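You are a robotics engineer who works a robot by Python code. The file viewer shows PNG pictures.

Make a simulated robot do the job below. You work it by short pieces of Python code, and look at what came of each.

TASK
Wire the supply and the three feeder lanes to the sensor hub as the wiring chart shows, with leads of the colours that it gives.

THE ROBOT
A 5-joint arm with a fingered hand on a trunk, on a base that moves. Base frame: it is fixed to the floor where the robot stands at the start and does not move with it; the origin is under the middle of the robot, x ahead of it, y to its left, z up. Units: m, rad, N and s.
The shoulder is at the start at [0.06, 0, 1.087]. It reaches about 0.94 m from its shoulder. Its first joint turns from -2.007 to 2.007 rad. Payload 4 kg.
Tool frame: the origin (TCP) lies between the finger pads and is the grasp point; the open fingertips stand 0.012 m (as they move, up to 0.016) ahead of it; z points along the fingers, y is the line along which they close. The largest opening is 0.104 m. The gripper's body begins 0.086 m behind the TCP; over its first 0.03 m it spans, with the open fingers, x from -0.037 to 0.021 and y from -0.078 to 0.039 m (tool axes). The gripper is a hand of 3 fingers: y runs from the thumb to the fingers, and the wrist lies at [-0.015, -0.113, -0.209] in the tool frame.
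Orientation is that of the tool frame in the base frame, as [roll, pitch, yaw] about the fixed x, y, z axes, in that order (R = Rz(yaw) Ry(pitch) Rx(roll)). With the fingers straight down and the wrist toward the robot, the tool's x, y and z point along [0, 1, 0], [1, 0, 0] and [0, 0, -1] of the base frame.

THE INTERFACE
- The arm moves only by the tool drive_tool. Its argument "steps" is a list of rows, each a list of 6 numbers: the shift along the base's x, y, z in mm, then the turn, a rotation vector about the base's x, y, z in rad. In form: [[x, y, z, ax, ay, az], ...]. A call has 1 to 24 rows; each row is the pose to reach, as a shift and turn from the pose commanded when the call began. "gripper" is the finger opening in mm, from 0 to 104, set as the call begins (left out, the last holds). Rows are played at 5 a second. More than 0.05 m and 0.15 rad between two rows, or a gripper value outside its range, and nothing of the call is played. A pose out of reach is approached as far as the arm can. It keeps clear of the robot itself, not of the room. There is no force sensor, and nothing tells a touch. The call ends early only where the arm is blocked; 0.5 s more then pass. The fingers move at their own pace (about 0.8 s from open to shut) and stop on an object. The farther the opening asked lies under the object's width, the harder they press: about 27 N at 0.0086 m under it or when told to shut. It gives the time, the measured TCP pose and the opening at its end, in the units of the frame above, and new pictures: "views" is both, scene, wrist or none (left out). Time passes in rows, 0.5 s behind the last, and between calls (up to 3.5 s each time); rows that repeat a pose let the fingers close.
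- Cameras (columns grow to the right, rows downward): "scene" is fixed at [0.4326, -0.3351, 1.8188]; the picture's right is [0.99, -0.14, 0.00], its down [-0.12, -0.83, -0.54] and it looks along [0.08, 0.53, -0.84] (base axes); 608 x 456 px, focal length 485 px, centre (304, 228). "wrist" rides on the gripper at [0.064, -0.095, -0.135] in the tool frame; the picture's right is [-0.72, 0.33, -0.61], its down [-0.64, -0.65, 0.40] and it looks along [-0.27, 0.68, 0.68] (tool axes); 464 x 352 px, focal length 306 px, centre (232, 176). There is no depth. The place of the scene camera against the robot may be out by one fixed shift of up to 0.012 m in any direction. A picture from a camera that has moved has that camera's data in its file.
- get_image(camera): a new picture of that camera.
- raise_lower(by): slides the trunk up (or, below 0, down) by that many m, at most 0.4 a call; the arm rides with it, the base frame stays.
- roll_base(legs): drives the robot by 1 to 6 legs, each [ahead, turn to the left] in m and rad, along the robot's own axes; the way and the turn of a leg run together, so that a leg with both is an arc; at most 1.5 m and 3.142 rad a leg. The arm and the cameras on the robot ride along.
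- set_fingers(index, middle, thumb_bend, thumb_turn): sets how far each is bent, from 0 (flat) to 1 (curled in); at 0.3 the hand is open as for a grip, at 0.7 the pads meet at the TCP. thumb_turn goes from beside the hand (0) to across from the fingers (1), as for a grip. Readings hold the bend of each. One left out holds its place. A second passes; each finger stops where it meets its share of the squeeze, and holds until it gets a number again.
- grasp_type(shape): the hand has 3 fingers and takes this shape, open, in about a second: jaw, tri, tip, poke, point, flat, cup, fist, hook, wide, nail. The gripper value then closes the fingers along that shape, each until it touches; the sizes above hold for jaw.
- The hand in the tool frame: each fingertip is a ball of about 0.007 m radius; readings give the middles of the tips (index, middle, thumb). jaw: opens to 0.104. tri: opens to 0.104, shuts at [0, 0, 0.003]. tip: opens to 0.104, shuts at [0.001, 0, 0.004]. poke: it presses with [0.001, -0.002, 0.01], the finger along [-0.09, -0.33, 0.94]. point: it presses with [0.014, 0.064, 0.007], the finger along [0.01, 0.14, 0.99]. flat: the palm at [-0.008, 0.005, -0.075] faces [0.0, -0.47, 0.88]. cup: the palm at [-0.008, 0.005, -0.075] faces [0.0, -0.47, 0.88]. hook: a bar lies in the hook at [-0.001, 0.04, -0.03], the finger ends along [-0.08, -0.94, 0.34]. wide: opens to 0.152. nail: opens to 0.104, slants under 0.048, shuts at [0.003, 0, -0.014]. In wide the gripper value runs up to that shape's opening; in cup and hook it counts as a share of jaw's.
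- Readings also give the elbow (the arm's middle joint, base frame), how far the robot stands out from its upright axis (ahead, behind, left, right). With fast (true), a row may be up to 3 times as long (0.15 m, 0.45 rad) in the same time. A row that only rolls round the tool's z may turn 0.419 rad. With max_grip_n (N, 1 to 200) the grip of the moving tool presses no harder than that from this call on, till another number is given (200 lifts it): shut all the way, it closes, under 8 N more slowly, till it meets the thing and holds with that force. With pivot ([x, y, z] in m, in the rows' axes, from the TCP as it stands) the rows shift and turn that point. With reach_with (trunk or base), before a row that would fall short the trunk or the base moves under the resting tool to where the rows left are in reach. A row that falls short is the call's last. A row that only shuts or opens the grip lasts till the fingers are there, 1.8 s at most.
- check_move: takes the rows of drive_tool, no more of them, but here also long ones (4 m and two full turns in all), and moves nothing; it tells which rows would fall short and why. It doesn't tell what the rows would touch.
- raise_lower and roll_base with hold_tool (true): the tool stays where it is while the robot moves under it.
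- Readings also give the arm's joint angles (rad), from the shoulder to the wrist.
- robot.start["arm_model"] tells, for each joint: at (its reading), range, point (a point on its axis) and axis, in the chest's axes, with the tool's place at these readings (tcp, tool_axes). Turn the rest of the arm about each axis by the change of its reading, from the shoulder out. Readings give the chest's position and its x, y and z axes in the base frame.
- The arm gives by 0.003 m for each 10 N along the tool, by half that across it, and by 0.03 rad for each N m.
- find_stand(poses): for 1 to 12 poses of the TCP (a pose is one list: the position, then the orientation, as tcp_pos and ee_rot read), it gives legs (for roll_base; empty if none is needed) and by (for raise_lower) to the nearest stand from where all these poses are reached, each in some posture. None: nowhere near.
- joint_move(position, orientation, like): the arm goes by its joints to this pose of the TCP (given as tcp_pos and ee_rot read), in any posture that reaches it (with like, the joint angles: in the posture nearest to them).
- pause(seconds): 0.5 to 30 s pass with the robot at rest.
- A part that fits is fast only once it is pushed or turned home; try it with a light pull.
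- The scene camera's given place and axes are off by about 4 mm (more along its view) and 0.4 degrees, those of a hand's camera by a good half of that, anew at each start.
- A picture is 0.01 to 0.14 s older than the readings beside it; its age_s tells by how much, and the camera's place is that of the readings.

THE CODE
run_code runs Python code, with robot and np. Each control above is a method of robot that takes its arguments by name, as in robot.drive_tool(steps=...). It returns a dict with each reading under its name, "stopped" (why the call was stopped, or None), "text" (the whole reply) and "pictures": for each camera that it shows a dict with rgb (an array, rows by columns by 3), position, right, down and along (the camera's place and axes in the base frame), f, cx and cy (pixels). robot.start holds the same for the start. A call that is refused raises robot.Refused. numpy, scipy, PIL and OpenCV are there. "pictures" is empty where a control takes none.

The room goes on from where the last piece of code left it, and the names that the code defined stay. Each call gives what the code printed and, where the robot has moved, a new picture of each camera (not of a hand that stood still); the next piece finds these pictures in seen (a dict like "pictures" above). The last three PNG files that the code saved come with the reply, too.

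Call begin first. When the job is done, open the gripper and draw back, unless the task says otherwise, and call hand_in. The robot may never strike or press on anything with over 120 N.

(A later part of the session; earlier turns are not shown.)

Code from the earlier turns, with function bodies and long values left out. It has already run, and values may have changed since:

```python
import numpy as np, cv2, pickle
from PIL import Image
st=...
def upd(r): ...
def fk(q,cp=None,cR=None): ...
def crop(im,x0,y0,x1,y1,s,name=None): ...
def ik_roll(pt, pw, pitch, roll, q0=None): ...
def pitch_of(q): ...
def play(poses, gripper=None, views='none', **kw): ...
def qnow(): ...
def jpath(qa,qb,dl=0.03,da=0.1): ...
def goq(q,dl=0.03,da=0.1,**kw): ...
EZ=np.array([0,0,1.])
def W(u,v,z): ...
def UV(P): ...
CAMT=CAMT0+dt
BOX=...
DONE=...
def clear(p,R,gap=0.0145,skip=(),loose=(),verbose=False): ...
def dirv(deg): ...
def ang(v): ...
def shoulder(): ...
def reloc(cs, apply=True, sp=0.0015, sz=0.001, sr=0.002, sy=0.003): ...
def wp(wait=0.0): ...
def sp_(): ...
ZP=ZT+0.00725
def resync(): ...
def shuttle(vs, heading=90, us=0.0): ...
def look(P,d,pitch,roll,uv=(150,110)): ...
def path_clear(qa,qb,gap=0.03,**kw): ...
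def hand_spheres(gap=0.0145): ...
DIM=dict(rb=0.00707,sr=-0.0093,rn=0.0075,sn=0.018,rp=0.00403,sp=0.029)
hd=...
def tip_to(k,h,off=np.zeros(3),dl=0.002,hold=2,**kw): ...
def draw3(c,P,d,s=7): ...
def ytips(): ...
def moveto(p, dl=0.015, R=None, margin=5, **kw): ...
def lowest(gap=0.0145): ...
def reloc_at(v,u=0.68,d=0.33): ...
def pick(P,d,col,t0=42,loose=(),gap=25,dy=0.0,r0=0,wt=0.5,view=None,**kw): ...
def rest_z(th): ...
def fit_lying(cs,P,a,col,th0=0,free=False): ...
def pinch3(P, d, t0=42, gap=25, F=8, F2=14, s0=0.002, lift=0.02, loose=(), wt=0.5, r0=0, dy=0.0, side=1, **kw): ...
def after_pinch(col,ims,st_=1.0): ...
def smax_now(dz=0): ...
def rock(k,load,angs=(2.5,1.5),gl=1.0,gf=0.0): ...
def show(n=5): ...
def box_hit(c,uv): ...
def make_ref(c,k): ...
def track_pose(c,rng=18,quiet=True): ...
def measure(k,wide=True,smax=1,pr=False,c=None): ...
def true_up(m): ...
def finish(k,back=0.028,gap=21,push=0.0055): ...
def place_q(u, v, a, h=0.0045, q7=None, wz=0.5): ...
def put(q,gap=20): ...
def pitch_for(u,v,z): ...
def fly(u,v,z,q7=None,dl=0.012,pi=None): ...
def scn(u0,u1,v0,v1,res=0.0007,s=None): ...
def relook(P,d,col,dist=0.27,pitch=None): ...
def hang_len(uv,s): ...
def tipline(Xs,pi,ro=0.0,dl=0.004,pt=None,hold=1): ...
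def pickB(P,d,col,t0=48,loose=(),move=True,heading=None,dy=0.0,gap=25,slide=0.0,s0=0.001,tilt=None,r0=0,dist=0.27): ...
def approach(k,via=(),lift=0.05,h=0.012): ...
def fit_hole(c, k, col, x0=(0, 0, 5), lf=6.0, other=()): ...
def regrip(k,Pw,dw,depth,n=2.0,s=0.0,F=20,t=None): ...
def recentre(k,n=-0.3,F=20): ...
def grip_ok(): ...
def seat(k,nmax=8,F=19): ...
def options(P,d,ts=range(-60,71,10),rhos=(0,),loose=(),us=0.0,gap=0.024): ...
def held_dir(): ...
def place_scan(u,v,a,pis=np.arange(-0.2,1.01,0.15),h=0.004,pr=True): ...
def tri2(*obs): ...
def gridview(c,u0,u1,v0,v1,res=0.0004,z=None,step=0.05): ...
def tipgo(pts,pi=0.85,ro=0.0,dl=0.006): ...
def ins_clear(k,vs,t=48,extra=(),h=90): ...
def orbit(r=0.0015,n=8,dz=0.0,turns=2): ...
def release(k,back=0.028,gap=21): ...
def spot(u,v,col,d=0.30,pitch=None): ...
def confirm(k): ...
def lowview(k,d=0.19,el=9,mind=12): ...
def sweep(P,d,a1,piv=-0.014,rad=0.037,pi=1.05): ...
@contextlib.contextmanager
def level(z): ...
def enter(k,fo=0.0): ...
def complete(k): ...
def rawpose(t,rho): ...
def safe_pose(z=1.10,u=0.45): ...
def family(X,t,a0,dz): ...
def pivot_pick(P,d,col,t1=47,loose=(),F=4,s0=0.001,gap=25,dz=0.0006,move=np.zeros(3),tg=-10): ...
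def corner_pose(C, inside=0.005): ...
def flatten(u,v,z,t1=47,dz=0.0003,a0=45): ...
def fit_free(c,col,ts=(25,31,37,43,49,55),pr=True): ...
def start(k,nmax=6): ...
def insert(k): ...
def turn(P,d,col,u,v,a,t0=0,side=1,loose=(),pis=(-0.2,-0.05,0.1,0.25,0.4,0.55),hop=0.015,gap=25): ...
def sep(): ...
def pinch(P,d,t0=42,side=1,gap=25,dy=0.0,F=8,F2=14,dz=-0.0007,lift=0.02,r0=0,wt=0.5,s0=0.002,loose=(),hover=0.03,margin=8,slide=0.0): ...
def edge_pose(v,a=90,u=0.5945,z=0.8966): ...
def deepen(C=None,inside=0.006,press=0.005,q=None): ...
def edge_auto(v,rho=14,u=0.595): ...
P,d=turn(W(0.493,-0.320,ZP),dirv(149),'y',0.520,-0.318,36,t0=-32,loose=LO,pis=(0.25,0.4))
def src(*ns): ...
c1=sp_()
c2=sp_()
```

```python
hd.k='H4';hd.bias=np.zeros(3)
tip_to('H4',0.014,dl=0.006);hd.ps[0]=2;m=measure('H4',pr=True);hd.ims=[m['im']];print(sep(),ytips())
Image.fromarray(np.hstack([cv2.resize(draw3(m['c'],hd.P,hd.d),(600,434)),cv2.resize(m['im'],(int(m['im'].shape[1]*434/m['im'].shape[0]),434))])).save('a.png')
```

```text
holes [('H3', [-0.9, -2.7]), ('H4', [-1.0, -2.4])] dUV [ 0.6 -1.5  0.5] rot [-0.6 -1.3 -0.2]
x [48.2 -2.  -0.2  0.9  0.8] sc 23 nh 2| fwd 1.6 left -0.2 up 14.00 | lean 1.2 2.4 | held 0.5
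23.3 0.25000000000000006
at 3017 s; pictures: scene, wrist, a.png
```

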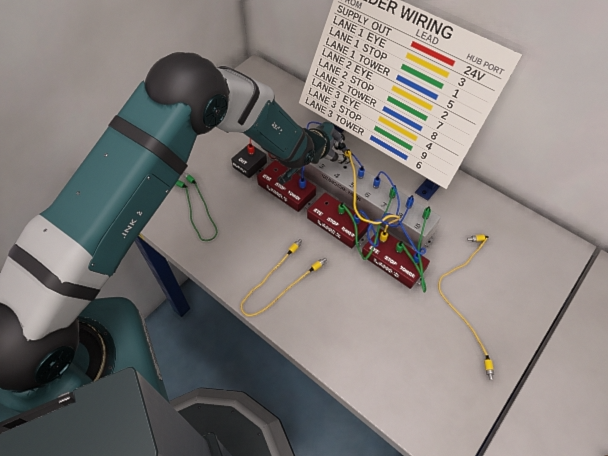

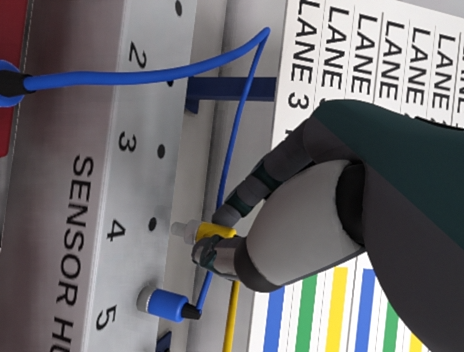

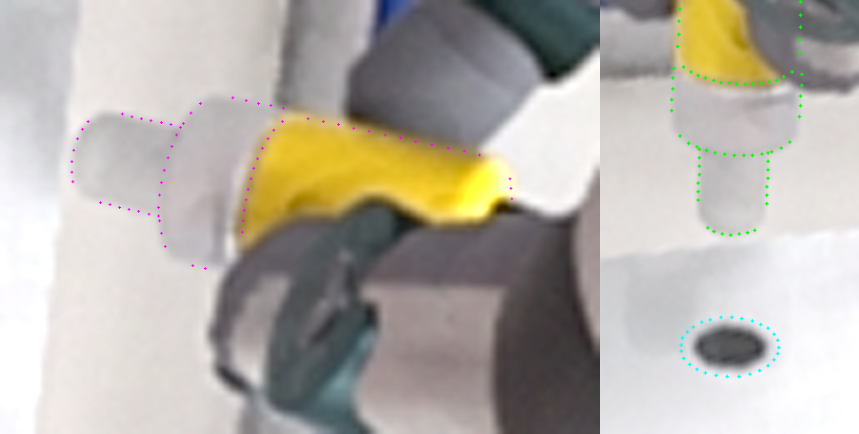

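```python
ok=insert('H4');print(ok,DONE)
```

```text
x [47.8 -2.  -0.3  0.8  0.7] sc 26 nh 3| fwd -0.8 left 0.2 up 3.76 | lean -0.3 0.1 | held 0.9
x [47.8 -2.  -0.2  0.8  0.7] sc 28 nh 2| fwd -0.4 left -0.1 up 1.24 | lean -0.5 0.3 | held 0.3
x [47.9 -2.6 -0.7  1.2  0.5] sc 24 nh 30| fwd 0.3 left -0.4 up -0.69 | lean -0.1 0.5 | held 1.3
searching
x [48.  -2.4 -0.3  1.6  0.6] sc 23 nh 30| fwd 0.5 left -0.4 up -0.73 | lean 0.1 0.9 | held 0.8
x [47.8 -2.3 -0.2  1.3  0.6] sc 24 nh 30| fwd 0.4 left -0.5 up -1.15 | lean -0.1 0.7 | held 1.3
searching
x [48.  -2.4 -0.5  1.   0.6] sc 24 nh 30| fwd -0.2 left -0.4 up -1.37 | lean -0.2 0.4 | held 1.4
true up -1.43 load 1.1 gap 0.0081
x [47.9 -2.8 -0.4  2.2  0.6] sc 24 nh 30| fwd 0.7 left -0.6 up -1.96 | lean 0.6 1.2 | held 1.6
   true up -1.74 load 1.3 [ 0.0116 -0.0124]
x [48.  -2.5 -0.2  1.9  0.7] sc 23 nh 30| fwd 0.4 left -0.4 up -2.47 | lean 0.6 -0.4 | held 1.5
   true up -2.39 load 1.3 [ 0.0116 -0.0125]
x [48.1 -2.  -0.1  0.8  0.7] sc 24 nh 30| fwd -0.2 left -0.4 up -3.02 | lean -0.0 -0.9 | held 1.6
   true up -3.11 load 1.3 [ 0.0108 -0.0125]
x [48.  -2.8  0.3  1.5  0.6] sc 23 nh 30| fwd 0.5 left -0.4 up -3.39 | lean 0.3 0.6 | held 1.5
   true up -3.23 load 1.2 [ 0.0115 -0.0117]
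x [47.9 -2.3  0.6  1.2  0.6] sc 23 nh 30| fwd 0.3 left -0.4 up -4.01 | lean 0.0 -0.2 | held 1.4
   true up -3.89 load 1.1 [ 0.0115 -0.0117]
x [48.1 -2.2  1.2  1.5  0.7] sc 19 nh 30| fwd 0.3 left -0.4 up -4.34 | lean 0.4 0.0 | held 2.4
   true up -4.28 load 2.1 nh 30
in hole: top leans fwd 4.0 left -0.6 depth 5.2 off -0.2 sc 30
x [48.3 -0.4 -0.  -1.6 -0. ] sc 25 nh 30| fwd -0.8 left -0.7 up -4.98 | lean -4.6 -0.9 | held 0.5
x [48.4 -0.4  0.  -0.7 -0. ] sc 24 nh 30| fwd -0.7 left -0.3 up -4.67 | lean -0.1 -0.6 | held 0.8
x [48.4 -0.6  0.9 -2.7 -0. ] sc 20 nh 30| fwd -0.3 left -0.5 up -5.83 | lean -1.2 -1.5 | held 3.4
   true up -5.80 load 2.9 nh 30
in hole: top leans fwd 3.9 left -0.9 depth 6.9 off -0.2 sc 36
x [49.   1.8  1.1 -1.3 -0.9] sc 25 nh 30| fwd -2.3 left -0.3 up -5.68 | lean -3.8 -0.6 | held 0.8
x [49.1  1.8  1.2 -1.2 -0.9] sc 25 nh 30| fwd -2.0 left -0.3 up -5.44 | lean -0.2 -1.2 | held 1.0
x [49.1  1.5  2.2 -2.8 -1. ] sc 20 nh 30| fwd -1.7 left -0.5 up -6.19 | lean -0.6 -1.2 | held 4.0
   true up -6.82 load 3.2 nh 30
x [49.1  2.1  2.2 -1.9 -0.9] sc 22 nh 30| fwd -2.2 left -0.2 up -7.16 | lean -0.3 0.7 | held 4.8
   true up -8.02 load 4.0 nh 30
x [49.   2.1  2.2 -2.3 -1. ] sc 19 nh 30| fwd -2.5 left -0.5 up -8.86 | lean -0.5 -0.2 | held 4.1
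   true up -9.81 load 3.3 nh 30
x [49.   2.2  2.6 -2.4 -0.9] sc 19 nh 30| fwd -2.3 left -0.3 up -10.53 | lean -0.6 -0.1 | held 3.7
   true up -11.41 load 2.9 nh 30
seat True
x [49.   2.   3.4 -2.2 -0.9] sc 18 nh 30| fwd -1.9 left -0.3 up -10.61 | lean -0.3 -0.2 | held 5.5
x [49.1  2.1  1.7 -2.8 -1. ] sc 19 nh 30| fwd -2.5 left -0.4 up -10.49 | lean -0.9 -0.9 | held -0.4
home -11.34, under pull -11.44 (pull 1.2 mm)
x [49.   2.2  2.7 -2.8 -1. ] sc 19 nh 30| fwd -2.5 left -0.4 up -10.54 | lean -0.7 -0.7 | held 3.8
finish True
True {'3T': 'b', 'S': 'r', '3S': 'g', 'H9': 'g', '3E': 'y', '2T': 'b', 'H8': 'b', '2S': 'g', 'H7': 'g', 'H6': 'b', '1T': 'b', 'H5': 'b', 'H4': 'y'}
at 3091 s; pictures: scene, wrist, a.png
```

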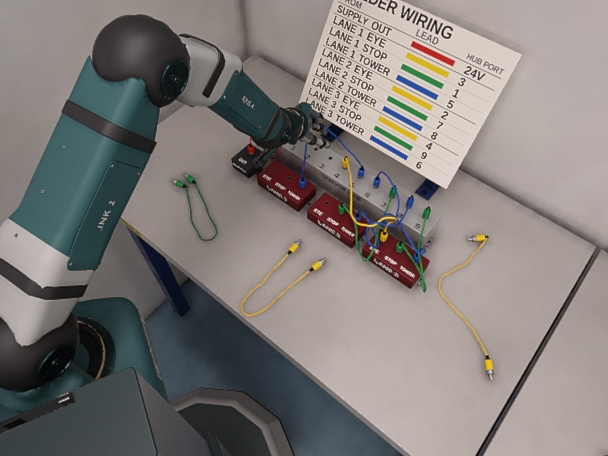

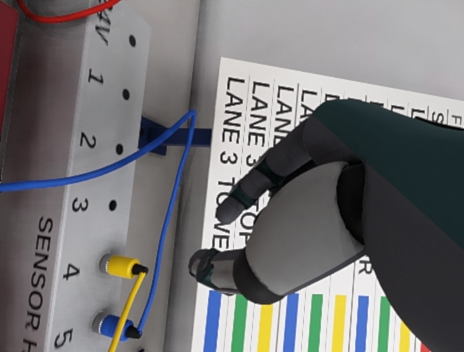

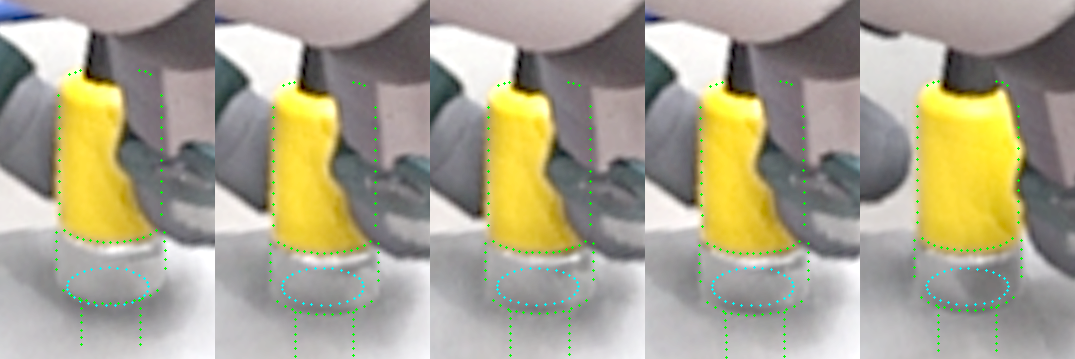

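```python
moveto(W(0.66,-0.10,1.10),dl=0.015);safe_pose()
src('grasp_pose','stand_for','held_dir','top','pitch_for','solve_grasp','gridview','tipgo','safe_goq','goq')
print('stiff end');options(W(0.546,-0.640,ZP),dirv(-143),ts=range(-60,71,20))
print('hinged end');options(W(0.80,-0.482,ZP),dirv(124),ts=range(-60,71,20))
```

```text
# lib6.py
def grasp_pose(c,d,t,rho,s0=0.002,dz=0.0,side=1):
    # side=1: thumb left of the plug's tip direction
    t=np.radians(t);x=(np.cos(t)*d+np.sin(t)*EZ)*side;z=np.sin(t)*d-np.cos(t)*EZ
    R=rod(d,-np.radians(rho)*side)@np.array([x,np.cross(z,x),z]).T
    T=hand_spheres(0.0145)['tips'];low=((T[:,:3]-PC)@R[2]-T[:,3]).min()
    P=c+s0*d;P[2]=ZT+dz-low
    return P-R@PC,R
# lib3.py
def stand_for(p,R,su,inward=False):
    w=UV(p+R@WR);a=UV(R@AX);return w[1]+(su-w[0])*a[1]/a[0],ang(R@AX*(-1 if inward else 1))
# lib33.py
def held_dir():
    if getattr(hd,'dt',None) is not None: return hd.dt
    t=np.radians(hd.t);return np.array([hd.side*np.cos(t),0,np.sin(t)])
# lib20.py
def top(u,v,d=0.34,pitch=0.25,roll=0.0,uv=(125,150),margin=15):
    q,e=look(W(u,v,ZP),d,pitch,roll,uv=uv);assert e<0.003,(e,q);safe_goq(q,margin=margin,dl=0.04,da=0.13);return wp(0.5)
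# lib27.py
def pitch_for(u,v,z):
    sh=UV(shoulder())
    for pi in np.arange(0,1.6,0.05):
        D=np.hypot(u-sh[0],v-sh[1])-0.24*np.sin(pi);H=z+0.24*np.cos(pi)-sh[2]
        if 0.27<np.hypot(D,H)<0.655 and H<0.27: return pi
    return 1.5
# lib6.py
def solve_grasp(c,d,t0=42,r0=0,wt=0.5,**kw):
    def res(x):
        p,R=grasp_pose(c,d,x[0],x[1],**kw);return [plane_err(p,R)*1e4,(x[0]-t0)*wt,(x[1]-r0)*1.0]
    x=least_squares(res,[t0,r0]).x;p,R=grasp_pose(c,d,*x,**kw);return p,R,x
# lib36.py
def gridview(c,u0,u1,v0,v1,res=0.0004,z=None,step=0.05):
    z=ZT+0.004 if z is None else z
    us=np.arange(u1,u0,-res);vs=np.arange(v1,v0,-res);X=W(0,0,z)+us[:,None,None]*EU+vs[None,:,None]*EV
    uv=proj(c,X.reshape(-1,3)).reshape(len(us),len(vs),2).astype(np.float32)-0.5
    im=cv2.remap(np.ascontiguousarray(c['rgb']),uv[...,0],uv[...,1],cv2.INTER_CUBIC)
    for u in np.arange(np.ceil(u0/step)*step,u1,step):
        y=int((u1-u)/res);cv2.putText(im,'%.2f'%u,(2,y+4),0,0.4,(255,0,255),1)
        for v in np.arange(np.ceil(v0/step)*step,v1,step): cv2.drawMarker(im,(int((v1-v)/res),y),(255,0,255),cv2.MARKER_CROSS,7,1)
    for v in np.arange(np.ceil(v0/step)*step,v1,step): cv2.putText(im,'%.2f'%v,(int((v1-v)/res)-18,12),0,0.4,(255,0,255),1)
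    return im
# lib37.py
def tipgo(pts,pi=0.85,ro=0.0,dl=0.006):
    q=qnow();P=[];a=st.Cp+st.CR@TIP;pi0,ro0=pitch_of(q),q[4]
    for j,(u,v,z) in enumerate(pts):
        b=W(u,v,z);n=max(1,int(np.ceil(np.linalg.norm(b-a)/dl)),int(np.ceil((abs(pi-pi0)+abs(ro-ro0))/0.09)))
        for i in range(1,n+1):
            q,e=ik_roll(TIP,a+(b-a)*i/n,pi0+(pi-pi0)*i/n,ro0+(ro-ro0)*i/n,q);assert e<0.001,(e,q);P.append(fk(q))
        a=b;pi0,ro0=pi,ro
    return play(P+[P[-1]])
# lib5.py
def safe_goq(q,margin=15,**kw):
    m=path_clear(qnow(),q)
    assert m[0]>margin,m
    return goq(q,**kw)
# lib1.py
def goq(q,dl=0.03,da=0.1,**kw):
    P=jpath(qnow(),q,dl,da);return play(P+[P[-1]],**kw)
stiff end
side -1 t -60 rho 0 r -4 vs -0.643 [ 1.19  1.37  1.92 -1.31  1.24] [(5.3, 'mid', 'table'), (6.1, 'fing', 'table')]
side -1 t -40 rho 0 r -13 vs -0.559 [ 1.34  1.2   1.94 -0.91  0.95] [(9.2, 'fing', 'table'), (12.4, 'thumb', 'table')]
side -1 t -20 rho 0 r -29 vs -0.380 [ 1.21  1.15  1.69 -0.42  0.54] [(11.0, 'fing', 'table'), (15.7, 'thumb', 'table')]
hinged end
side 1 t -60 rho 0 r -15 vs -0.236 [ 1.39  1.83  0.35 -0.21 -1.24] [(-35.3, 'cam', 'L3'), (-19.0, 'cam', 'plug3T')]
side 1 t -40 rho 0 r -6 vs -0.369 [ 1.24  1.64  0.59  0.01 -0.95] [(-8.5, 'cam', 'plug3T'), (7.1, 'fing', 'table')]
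at 3095 s; pictures: scene, wrist
```

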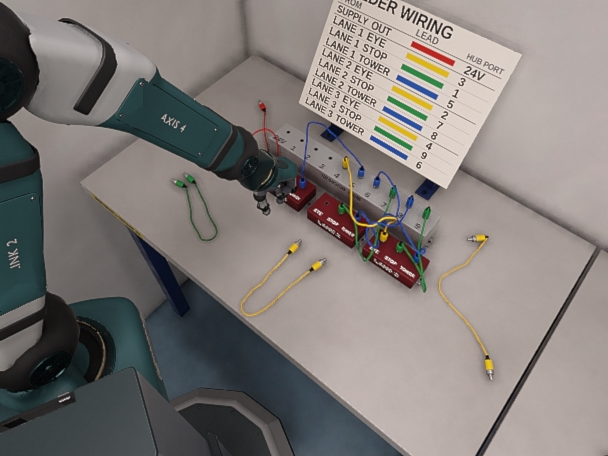

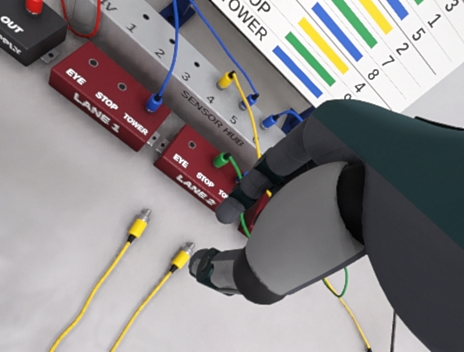

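```python
shuttle(-0.50,90);c=reloc_at(-0.30)
P,d=spot(0.546,-0.640,'y',0.30);print(UV(P),ang(d));print([(np.round(UV(f[1]),3),round(ang(f[2]))) for f in hd.F])
Image.fromarray(gridview(hd.ct,0.35,0.85,-0.75,-0.3,res=0.0007)).save('a.png')
for t in (-20,-33):
    hd.t=t;hd.side=-1;hd.dt=None
    for (u,v,a) in [(0.40,-0.64,170),(0.37,-0.56,110),(0.52,-0.36,60)]:
        print('t',t,u,v,a)
        try: place_scan(u,v,a,pis=(-0.2,0,0.2,0.4,0.6))
        except Exception as e: print('  none')
```

```text
shoulder [ 0.0026 -0.5058  1.2864] heading 89.7
reloc holes [[]] shift UV [0. 0. 0.] rot [0. 0. 0.] cost 0.0
Traceback (most recent call last):
  File "code275", line 2, in <module>
    P,d=spot(0.546,-0.640,'y',0.30);print(UV(P),ang(d));print([(np.round(UV(f[1]),3),round(ang(f[2]))) for f in hd.F])
        ~~~~^^^^^^^^^^^^^^^^^^^^^^^
AssertionError: (np.float64(0.018828505814736288), array([ 1.9348,  0.8345,  1.6012,  0.556 , -0.0168]))
at 3102 s; pictures: scene, wrist
```

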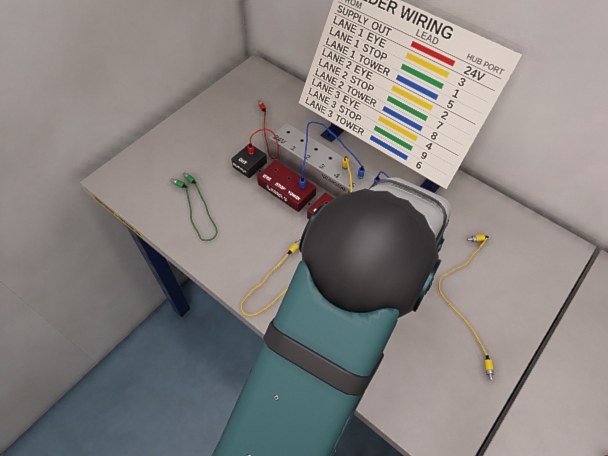

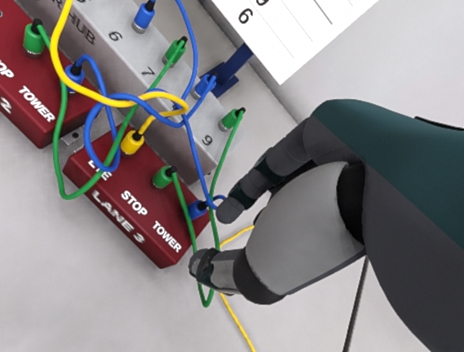

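```python
safe_pose();shuttle(-0.52,72);c=reloc_at(-0.08)
P,d=spot(0.546,-0.640,'y',0.30);print(UV(P),ang(d));print([(np.round(UV(f[1]),3),round(ang(f[2]))) for f in hd.F])
Image.fromarray(gridview(hd.ct,0.35,0.85,-0.75,-0.3,res=0.0007)).save('a.png')
for t in (-20,-33):
    hd.t=t;hd.side=-1;hd.dt=None
    for (u,v,a) in [(0.40,-0.64,170),(0.37,-0.56,110),(0.52,-0.36,60)]:
        print('t',t,u,v,a)
        try: place_scan(u,v,a,pis=(-0.2,0,0.2,0.4,0.6))
        except Exception as e: print('  none')
```

```text
shoulder [ 0.0221 -0.5203  1.2866] heading 72.1
reloc holes [['H0', 'H1', 'H2', 'H3', '1E', '1S', '2E']] shift UV [-0.4796 -0.0953 -0.3259] rot [ 0.9344  1.5657 -3.4443] cost 5.2
STOPPED: stopped in row 11: the arm was blocked; the commanded pose is now the measured one
!! time_s: 3112.9
tcp_pos: [0.7794, 0.0135, 0.9894]
ee_rot: [-2.877, 0.003, 2.308]
finger_gap: 0.0465
shape: tip
bend: [0.7, 0.93, 0.45, 1.0]
fingertips: [[0.0005, 0.012, 0.0002], [-0.0092, -0.0031, -0.047], [0.0001, -0.0365, 0.0027]]
joint angles: [1.271, 0.829, 0.0, 1.695, 0.0, 0.236, -0.012]
elbow: [0.5719, -0.1891, 1.4868]
joints allow a turn about the tool's z of: [0.0, 0.0]
trunk travel left (down, up): [-0.799, 0.191]
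robot x, y, heading: [0.3908, -0.4232, 1.999]
stands out: [0.3, 0.286, 0.326, 0.604]
chest position: [0.3904, -0.4283, 1.2863]
chest axes: [[-0.4126, 0.9109, 0.0014], [-0.9109, -0.4126, 0.0], [0.0006, -0.0013, 1.0]]
stopped in row 11: the arm was blocked; the commanded pose is now the measured one
Traceback (most recent call last):
  File "code276", line 2, in <module>
    P,d=spot(0.546,-0.640,'y',0.30);print(UV(P),ang(d));print([(np.round(UV(f[1]),3),round(ang(f[2]))) for f in hd.F])
        ~~~~^^^^^^^^^^^^^^^^^^^^^^^
RuntimeError: move stopped or short
at 3113 s; pictures: scene, wrist
```

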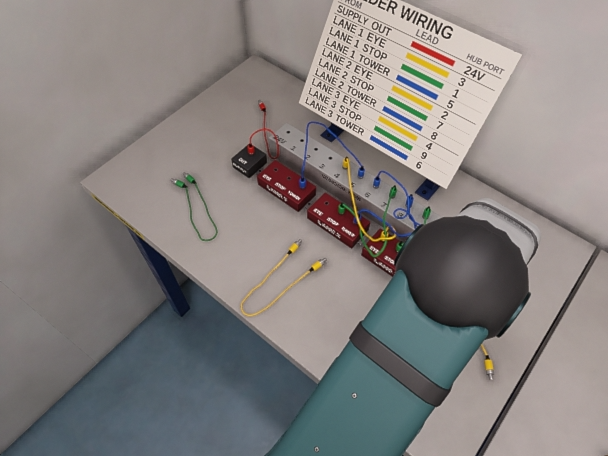

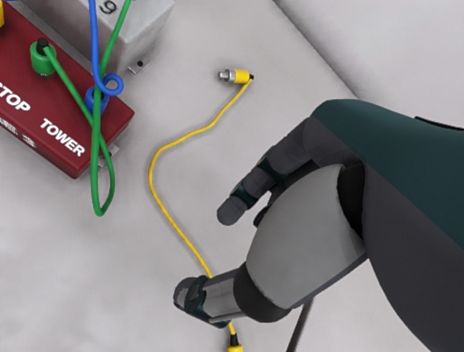

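```python
r=upd(robot.pause(seconds=1.0));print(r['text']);resync();print(UV(st.p),UV(st.Cp))
c=sp_();w=wp()
Image.fromarray(np.hstack([crop(c['rgb'],300,130,460,290,5),cv2.resize(w['rgb'],(1055,800),interpolation=cv2.INTER_CUBIC)])).save('a.png')
src('resync','path_clear','upd')
```

```text
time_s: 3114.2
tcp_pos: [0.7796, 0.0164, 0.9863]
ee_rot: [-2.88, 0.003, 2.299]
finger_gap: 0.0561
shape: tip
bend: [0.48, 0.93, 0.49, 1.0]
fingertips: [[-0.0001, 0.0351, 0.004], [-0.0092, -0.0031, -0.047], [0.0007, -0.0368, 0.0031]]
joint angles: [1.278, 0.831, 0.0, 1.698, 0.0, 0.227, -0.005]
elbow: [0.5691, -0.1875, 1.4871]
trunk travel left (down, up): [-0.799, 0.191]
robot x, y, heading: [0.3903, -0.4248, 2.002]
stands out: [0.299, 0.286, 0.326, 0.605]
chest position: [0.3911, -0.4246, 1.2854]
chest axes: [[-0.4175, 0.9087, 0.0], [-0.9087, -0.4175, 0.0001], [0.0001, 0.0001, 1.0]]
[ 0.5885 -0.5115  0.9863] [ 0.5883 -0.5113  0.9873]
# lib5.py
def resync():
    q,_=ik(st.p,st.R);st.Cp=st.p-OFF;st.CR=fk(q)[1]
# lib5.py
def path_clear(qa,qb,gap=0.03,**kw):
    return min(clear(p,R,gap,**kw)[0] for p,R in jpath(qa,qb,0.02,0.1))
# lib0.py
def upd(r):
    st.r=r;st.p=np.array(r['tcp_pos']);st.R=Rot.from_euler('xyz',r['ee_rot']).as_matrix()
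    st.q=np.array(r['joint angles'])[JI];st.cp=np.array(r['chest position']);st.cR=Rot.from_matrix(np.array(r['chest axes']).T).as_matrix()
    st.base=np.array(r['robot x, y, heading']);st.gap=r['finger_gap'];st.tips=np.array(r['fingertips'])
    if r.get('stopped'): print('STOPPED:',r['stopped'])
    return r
at 3114 s; pictures: scene, wrist, a.png
```

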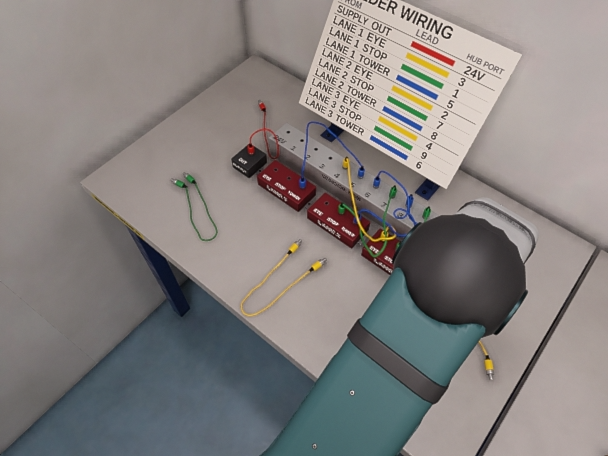

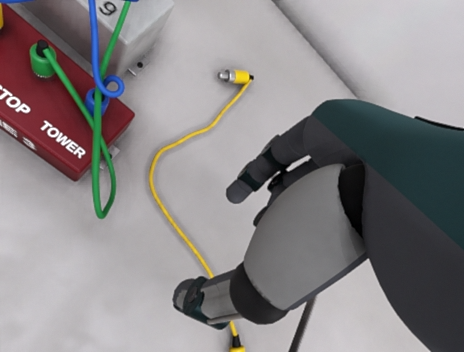

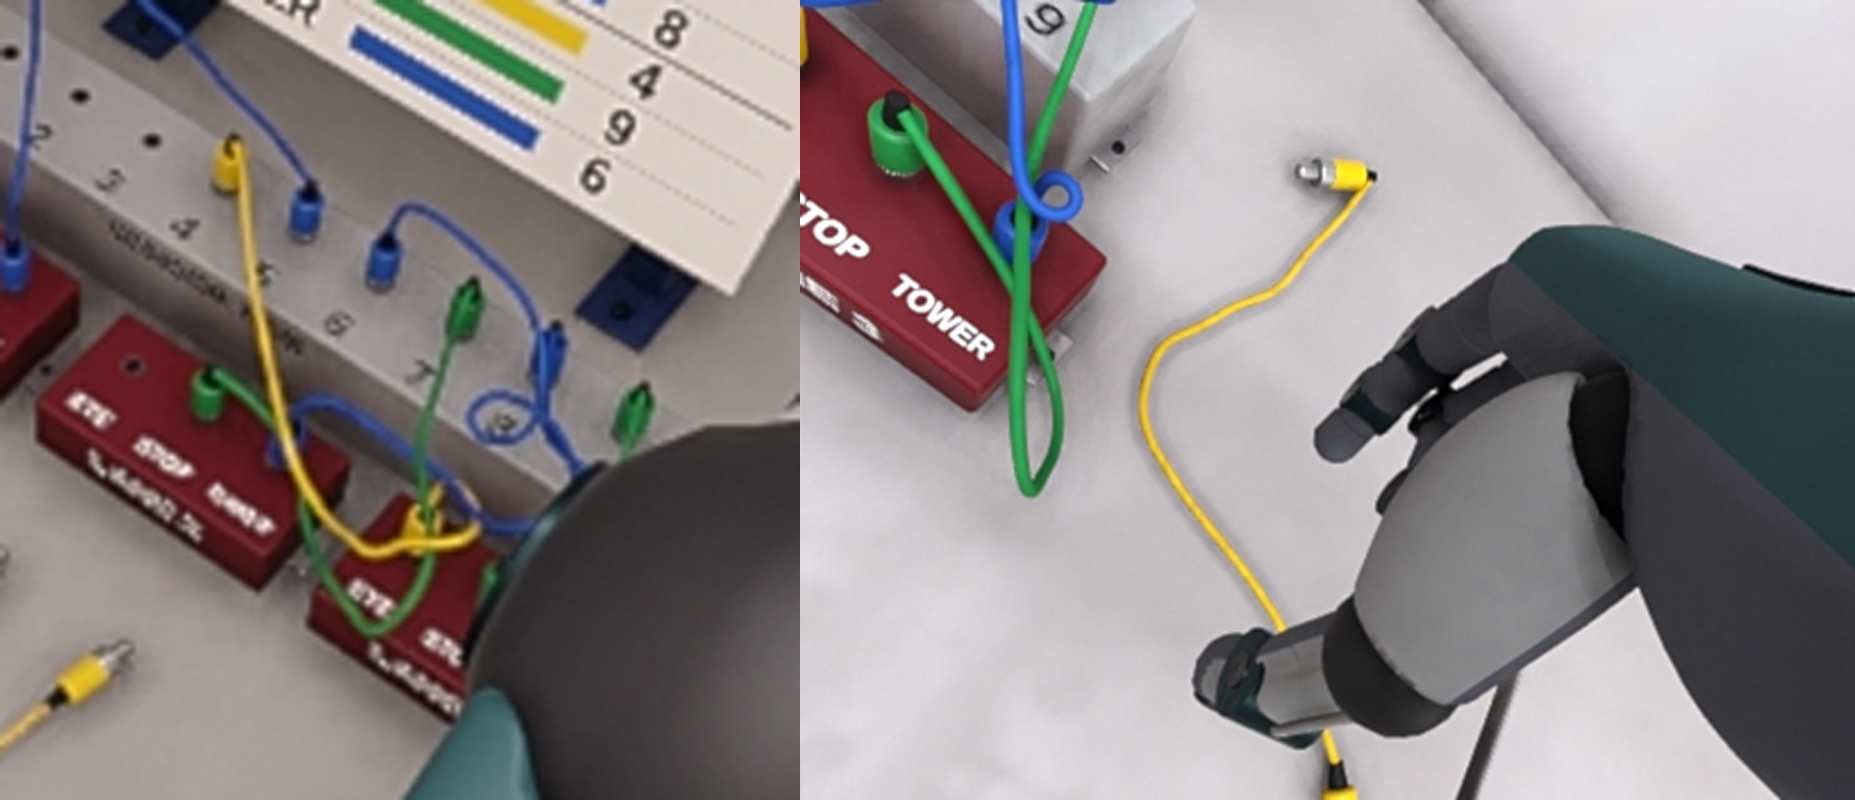

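```python
moveto(st.Cp+0.04*EZ,dl=0.005);c1=sp_();w1=wp()
print(st.err)
Image.fromarray(np.hstack([crop(c1['rgb'],300,130,460,290,4),cv2.resize(w1['rgb'],(844,640),interpolation=cv2.INTER_CUBIC)])).save('a.png')
```

```text
[ 0.4    -0.1    -0.6    -1.2665 -1.1225 -0.6451]
at 3116 s; pictures: scene, wrist, a.png
```

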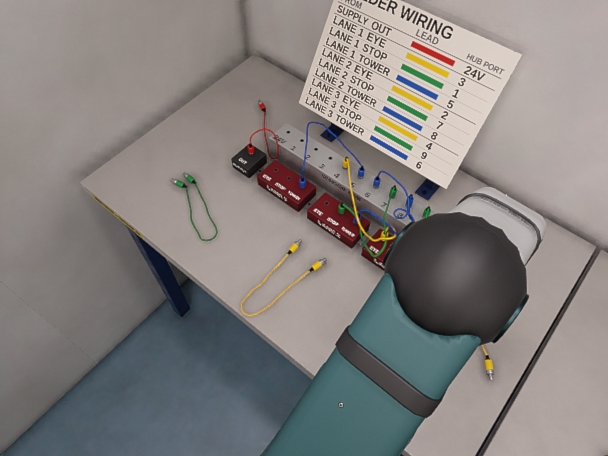

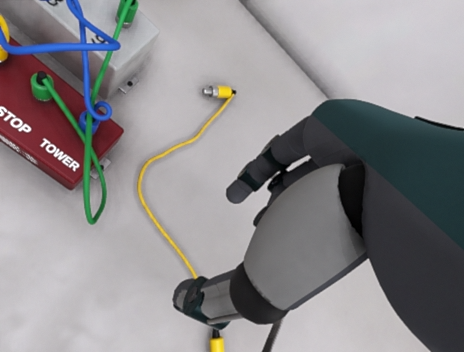

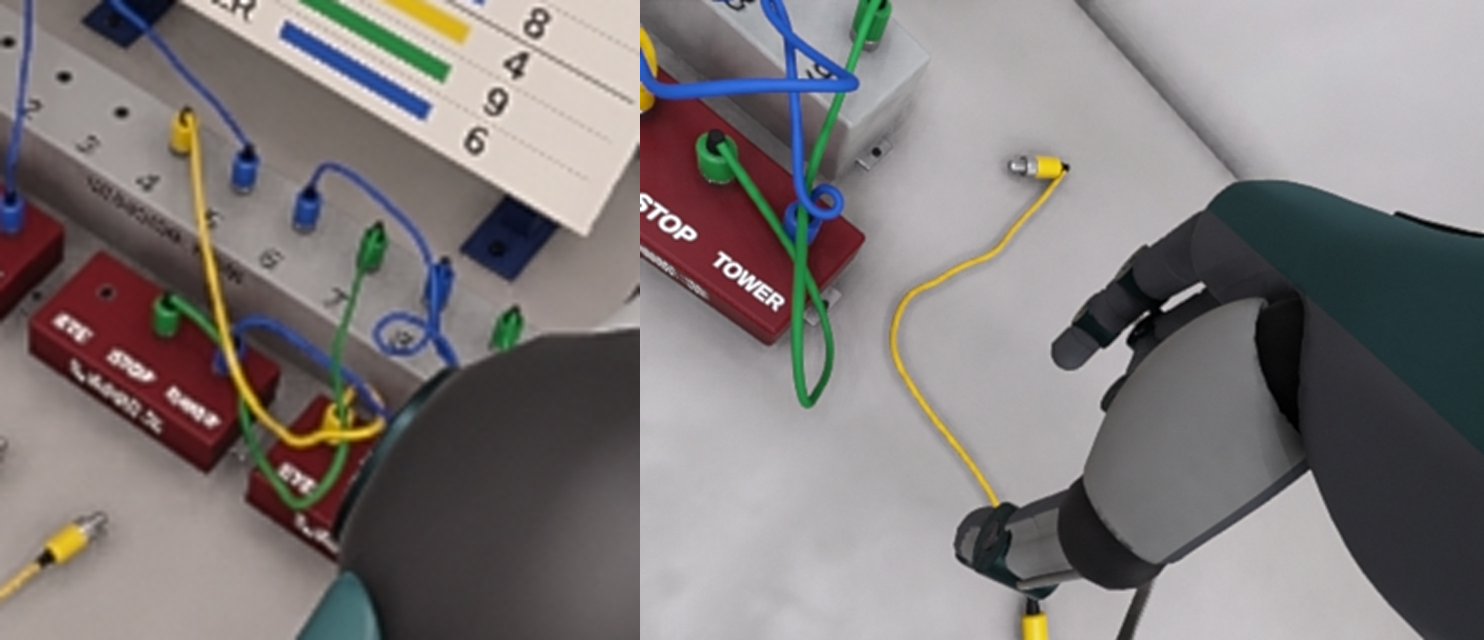

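```python
src('fit_hole','look','reloc','see_holes','sideview','hand_spheres','jpath','track_pose','local_pose','rect','seed')
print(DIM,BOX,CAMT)
```

```text
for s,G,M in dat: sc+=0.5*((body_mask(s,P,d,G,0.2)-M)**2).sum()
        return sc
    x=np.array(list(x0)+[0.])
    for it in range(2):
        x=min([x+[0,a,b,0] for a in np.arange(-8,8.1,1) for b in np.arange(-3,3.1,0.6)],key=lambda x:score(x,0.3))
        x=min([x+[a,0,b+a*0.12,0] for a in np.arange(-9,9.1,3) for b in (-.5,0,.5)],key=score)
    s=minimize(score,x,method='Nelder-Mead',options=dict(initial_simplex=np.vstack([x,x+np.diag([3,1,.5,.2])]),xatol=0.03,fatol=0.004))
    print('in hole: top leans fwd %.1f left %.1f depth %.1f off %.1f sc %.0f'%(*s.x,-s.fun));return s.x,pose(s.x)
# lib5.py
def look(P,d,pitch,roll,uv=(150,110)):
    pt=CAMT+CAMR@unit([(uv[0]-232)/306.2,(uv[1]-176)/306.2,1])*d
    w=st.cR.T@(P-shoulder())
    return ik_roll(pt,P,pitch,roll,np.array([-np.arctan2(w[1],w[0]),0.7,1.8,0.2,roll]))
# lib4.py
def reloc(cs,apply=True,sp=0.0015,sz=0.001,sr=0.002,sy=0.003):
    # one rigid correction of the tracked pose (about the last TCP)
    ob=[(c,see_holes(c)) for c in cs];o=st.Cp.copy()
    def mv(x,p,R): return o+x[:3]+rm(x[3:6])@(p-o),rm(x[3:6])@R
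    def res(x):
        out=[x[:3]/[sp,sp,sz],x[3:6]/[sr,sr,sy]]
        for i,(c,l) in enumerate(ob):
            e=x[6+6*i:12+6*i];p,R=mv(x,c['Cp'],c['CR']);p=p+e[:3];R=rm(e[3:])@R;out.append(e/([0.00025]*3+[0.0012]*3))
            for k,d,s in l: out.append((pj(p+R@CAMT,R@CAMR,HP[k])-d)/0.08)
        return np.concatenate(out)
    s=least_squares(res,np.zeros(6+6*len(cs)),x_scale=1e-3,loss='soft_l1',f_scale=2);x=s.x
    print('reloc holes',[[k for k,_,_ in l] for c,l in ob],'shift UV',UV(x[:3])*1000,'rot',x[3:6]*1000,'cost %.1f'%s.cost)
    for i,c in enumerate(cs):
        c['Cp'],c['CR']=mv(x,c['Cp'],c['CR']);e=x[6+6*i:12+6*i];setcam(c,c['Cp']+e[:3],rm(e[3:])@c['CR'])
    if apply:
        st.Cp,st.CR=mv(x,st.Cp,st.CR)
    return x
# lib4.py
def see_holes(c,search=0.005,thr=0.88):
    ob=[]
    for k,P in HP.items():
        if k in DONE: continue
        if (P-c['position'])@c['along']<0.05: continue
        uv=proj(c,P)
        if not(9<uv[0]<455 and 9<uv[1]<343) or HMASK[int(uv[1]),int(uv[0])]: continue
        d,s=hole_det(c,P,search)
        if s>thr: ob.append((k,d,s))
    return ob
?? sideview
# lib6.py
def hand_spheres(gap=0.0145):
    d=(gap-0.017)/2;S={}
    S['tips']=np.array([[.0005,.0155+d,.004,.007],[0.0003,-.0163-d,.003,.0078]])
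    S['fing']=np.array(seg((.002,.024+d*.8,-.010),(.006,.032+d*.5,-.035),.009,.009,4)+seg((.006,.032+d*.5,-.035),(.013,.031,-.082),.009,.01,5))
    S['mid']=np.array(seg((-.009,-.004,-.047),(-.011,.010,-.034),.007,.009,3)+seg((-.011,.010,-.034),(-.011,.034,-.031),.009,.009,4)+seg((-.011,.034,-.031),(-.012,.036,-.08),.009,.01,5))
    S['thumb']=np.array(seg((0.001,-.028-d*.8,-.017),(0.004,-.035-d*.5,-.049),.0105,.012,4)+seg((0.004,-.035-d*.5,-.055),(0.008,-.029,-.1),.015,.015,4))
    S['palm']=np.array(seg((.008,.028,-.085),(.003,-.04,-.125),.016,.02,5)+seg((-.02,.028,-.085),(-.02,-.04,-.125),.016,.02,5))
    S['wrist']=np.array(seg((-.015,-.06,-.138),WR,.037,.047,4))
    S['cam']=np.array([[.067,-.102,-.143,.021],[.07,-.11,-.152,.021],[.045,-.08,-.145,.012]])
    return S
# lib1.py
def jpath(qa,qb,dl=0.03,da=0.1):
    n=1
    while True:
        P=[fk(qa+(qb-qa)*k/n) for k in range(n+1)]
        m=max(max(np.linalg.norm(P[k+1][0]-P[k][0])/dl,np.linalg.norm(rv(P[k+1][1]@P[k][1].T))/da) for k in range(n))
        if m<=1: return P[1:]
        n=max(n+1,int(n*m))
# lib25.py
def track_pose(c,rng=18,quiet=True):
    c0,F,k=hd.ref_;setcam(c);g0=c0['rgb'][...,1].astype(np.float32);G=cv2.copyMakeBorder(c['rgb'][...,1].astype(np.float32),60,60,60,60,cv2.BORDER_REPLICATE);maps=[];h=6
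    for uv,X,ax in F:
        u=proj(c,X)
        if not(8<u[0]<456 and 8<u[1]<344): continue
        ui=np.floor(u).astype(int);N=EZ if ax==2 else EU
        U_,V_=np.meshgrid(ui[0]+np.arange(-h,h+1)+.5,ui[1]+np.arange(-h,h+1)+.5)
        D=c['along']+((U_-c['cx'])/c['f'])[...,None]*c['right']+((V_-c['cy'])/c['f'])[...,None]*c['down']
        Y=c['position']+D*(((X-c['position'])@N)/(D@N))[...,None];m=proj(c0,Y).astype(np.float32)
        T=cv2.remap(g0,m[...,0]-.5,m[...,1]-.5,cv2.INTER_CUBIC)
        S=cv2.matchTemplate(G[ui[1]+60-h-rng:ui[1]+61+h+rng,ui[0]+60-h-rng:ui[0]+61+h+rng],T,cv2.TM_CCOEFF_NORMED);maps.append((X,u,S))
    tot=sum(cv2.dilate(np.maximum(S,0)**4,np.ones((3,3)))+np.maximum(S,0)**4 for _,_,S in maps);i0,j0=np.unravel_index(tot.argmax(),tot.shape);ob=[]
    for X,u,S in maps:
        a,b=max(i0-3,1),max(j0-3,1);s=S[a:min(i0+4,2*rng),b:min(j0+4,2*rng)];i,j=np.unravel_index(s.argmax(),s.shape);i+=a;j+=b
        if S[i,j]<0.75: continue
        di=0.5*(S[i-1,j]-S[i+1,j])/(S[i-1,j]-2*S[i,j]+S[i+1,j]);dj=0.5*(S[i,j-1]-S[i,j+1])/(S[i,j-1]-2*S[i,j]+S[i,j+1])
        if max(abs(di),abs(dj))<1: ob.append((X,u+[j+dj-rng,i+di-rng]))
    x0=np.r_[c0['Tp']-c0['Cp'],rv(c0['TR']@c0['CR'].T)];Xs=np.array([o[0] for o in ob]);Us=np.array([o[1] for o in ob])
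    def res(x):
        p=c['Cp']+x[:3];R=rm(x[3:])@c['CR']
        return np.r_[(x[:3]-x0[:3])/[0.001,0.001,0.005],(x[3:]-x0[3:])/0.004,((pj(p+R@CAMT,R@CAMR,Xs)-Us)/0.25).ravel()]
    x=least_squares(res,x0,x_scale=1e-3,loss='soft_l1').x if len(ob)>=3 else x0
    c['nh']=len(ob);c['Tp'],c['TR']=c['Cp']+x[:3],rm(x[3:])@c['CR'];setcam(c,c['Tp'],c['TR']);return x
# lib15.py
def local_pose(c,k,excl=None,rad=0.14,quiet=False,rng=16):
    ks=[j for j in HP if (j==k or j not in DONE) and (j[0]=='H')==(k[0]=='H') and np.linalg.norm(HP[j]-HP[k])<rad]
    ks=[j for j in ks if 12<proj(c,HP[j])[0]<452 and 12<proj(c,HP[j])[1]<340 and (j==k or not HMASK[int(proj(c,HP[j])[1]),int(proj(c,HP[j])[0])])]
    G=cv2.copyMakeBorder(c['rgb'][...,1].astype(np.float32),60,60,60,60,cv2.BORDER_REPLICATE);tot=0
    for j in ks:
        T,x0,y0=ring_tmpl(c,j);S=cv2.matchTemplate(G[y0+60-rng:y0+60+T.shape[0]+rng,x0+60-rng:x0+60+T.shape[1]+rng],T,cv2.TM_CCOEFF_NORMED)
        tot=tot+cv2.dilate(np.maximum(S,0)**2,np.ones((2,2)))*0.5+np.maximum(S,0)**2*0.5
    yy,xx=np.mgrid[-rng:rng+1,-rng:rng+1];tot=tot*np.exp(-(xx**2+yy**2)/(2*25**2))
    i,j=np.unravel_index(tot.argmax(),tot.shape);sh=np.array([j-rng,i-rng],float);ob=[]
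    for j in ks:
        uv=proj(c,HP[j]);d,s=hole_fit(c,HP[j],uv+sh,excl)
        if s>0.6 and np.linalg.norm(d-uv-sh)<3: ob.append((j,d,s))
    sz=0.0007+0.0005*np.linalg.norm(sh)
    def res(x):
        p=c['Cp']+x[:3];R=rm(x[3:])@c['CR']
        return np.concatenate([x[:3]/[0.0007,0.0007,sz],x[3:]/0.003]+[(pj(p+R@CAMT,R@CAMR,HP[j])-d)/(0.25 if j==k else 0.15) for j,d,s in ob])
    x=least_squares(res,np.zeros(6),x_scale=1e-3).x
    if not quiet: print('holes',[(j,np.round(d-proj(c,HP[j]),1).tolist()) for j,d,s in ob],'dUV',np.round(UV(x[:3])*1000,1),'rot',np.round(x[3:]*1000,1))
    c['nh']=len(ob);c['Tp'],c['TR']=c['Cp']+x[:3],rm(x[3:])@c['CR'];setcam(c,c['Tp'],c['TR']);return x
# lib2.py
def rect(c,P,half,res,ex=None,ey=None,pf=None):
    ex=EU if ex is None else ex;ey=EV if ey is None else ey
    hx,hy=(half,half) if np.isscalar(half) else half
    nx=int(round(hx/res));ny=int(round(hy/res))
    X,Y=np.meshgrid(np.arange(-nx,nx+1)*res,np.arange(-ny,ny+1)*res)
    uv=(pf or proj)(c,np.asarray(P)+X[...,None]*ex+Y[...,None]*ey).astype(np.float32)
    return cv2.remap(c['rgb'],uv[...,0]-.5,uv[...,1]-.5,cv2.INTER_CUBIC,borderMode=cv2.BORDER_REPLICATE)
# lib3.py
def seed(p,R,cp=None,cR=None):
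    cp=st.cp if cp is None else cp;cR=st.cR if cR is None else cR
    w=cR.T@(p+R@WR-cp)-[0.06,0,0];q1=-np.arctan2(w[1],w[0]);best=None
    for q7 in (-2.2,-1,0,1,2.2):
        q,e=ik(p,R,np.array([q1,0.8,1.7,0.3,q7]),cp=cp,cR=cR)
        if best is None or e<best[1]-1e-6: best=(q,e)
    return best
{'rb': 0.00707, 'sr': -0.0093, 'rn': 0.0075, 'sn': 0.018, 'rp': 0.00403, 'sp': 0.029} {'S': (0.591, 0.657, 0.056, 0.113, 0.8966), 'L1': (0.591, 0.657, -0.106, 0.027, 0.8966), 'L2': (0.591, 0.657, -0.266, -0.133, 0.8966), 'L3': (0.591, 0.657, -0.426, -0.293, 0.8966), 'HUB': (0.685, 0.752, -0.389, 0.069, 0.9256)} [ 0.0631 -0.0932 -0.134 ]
at 3116 s; pictures: none, as the robot has not moved
```

```python
code='''
CZ={'Z1':(0.535,0.78,-0.47,-0.12,1.04),'Z2':(0.61,0.78,-0.12,0.0,1.05),'Z3':(0.62,0.78,0.03,0.18,1.02)}
def cordclear(p,R,gap=0.03):
    S=np.vstack(list(hand_spheres(gap).values()));C=UV(p+S[:,:3]@R.T);out=[]
    for b,(u0,u1,v0,v1,z) in CZ.items():
        D=np.maximum([u0,v0,0]-C,C-[u1,v1,z]);out.append((round(float((np.linalg.norm(np.maximum(D,0),axis=1)+np.minimum(D.max(1),0)-S[:,3]).min()*1000),1),b))
    return min(out)
def lifted(q,z):
    p,R=fk(q)
    if p[2]>=z: return q
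    for dp in (0,0.1,0.2,0.3,0.4,0.5,0.6,-0.1,-0.2,-0.3):
        qq,e=ik_roll(np.zeros(3),p*[1,1,0]+z*EZ,pitch_of(q)+dp,q[4],q)
        if e<0.001: return qq
    return q
def free_goq(q,margin=12,**kw):
    qa=qnow();ca,cb=cordclear(*fk(qa))[0],cordclear(*fk(q))[0]
    def ok(a,b,lim): 
        P=jpath(a,b,0.02,0.1);return min(cordclear(p,R)[0] for p,R in P)>lim and min(clear(p,R,0.03)[0][0] for p,R in P)>margin
    if ok(qa,q,min(8,ca-1,cb-1)) and min(ca,cb)>0: return goq(q,dl=0.04,da=0.13,**kw)
    for z in (1.08,1.11,1.14,1.18):
        a,b=lifted(qa,z),lifted(q,z)
        if ok(a,b,8) and path_clear(b,q)[0]>margin:
            P=[]
            if np.abs(a-qa).max()>1e-6: P+=jpath(qa,a,0.02,0.1)
            P+=jpath(a,b,0.04,0.13)
            if np.abs(b-q).max()>1e-6: P+=jpath(b,q,0.02,0.1)
            return play(P+[P[-1]],**kw)
    raise AssertionError('no free route')
def top(u,v,d=0.34,pitch=0.25,roll=0.0,uv=(125,150),margin=15):
    for dd in np.arange(d,d+0.16,0.02):
        q,e=look(W(u,v,ZP),dd,pitch,roll,uv=uv)
        if e<0.003 and cordclear(*fk(q))[0]>3: break
    else: raise AssertionError(('no view',e,q))
    if dd>d+0.01: print('view from %.2f'%dd)
    free_goq(q,margin=margin);return wp(0.5)
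def reloc_at(v=-0.04,u=0.68,d=0.33):
    sh=UV(shoulder());D=np.hypot(u-sh[0],v-sh[1]);p0=float(np.clip((D-0.58)*2.2+0.3,0.3,0.9));best=None
    for dd in np.arange(d,0.5,0.02):
        for pi in (p0,p0+0.2,p0+0.4,p0-0.2):
            q,e=look(W(u,v,0.91),dd,pi,0.0)
            if e<0.003 and cordclear(*fk(q))[0]>10 and clear(*fk(q),0.03)[0][0]>20: best=q;break
        if best is not None: break
    free_goq(best);c=wp(0.5);reloc([c]);return c
def safe_pose(z=1.10,u=0.45):
    v=UV(shoulder())[1];q,e=ik_roll(np.zeros(3),W(u,v,z),0.5,0.0,qnow())
    if st.Cp[2]<0.96: moveto(st.Cp*[1,1,0]+EZ*0.97,dl=0.02,margin=-5)
    free_goq(q)
'''
open('lib62.py','w').write(code);exec(code)
play([(st.Cp,st.CR)]*3,gripper=25)
print(cordclear(st.Cp,st.CR));safe_pose();c=sp_()
Image.fromarray(crop(c['rgb'],300,130,460,310,6)).save('a.png')
```

```text
(28.2, 'Z1')
at 3119 s; pictures: scene, wrist, a.png
```

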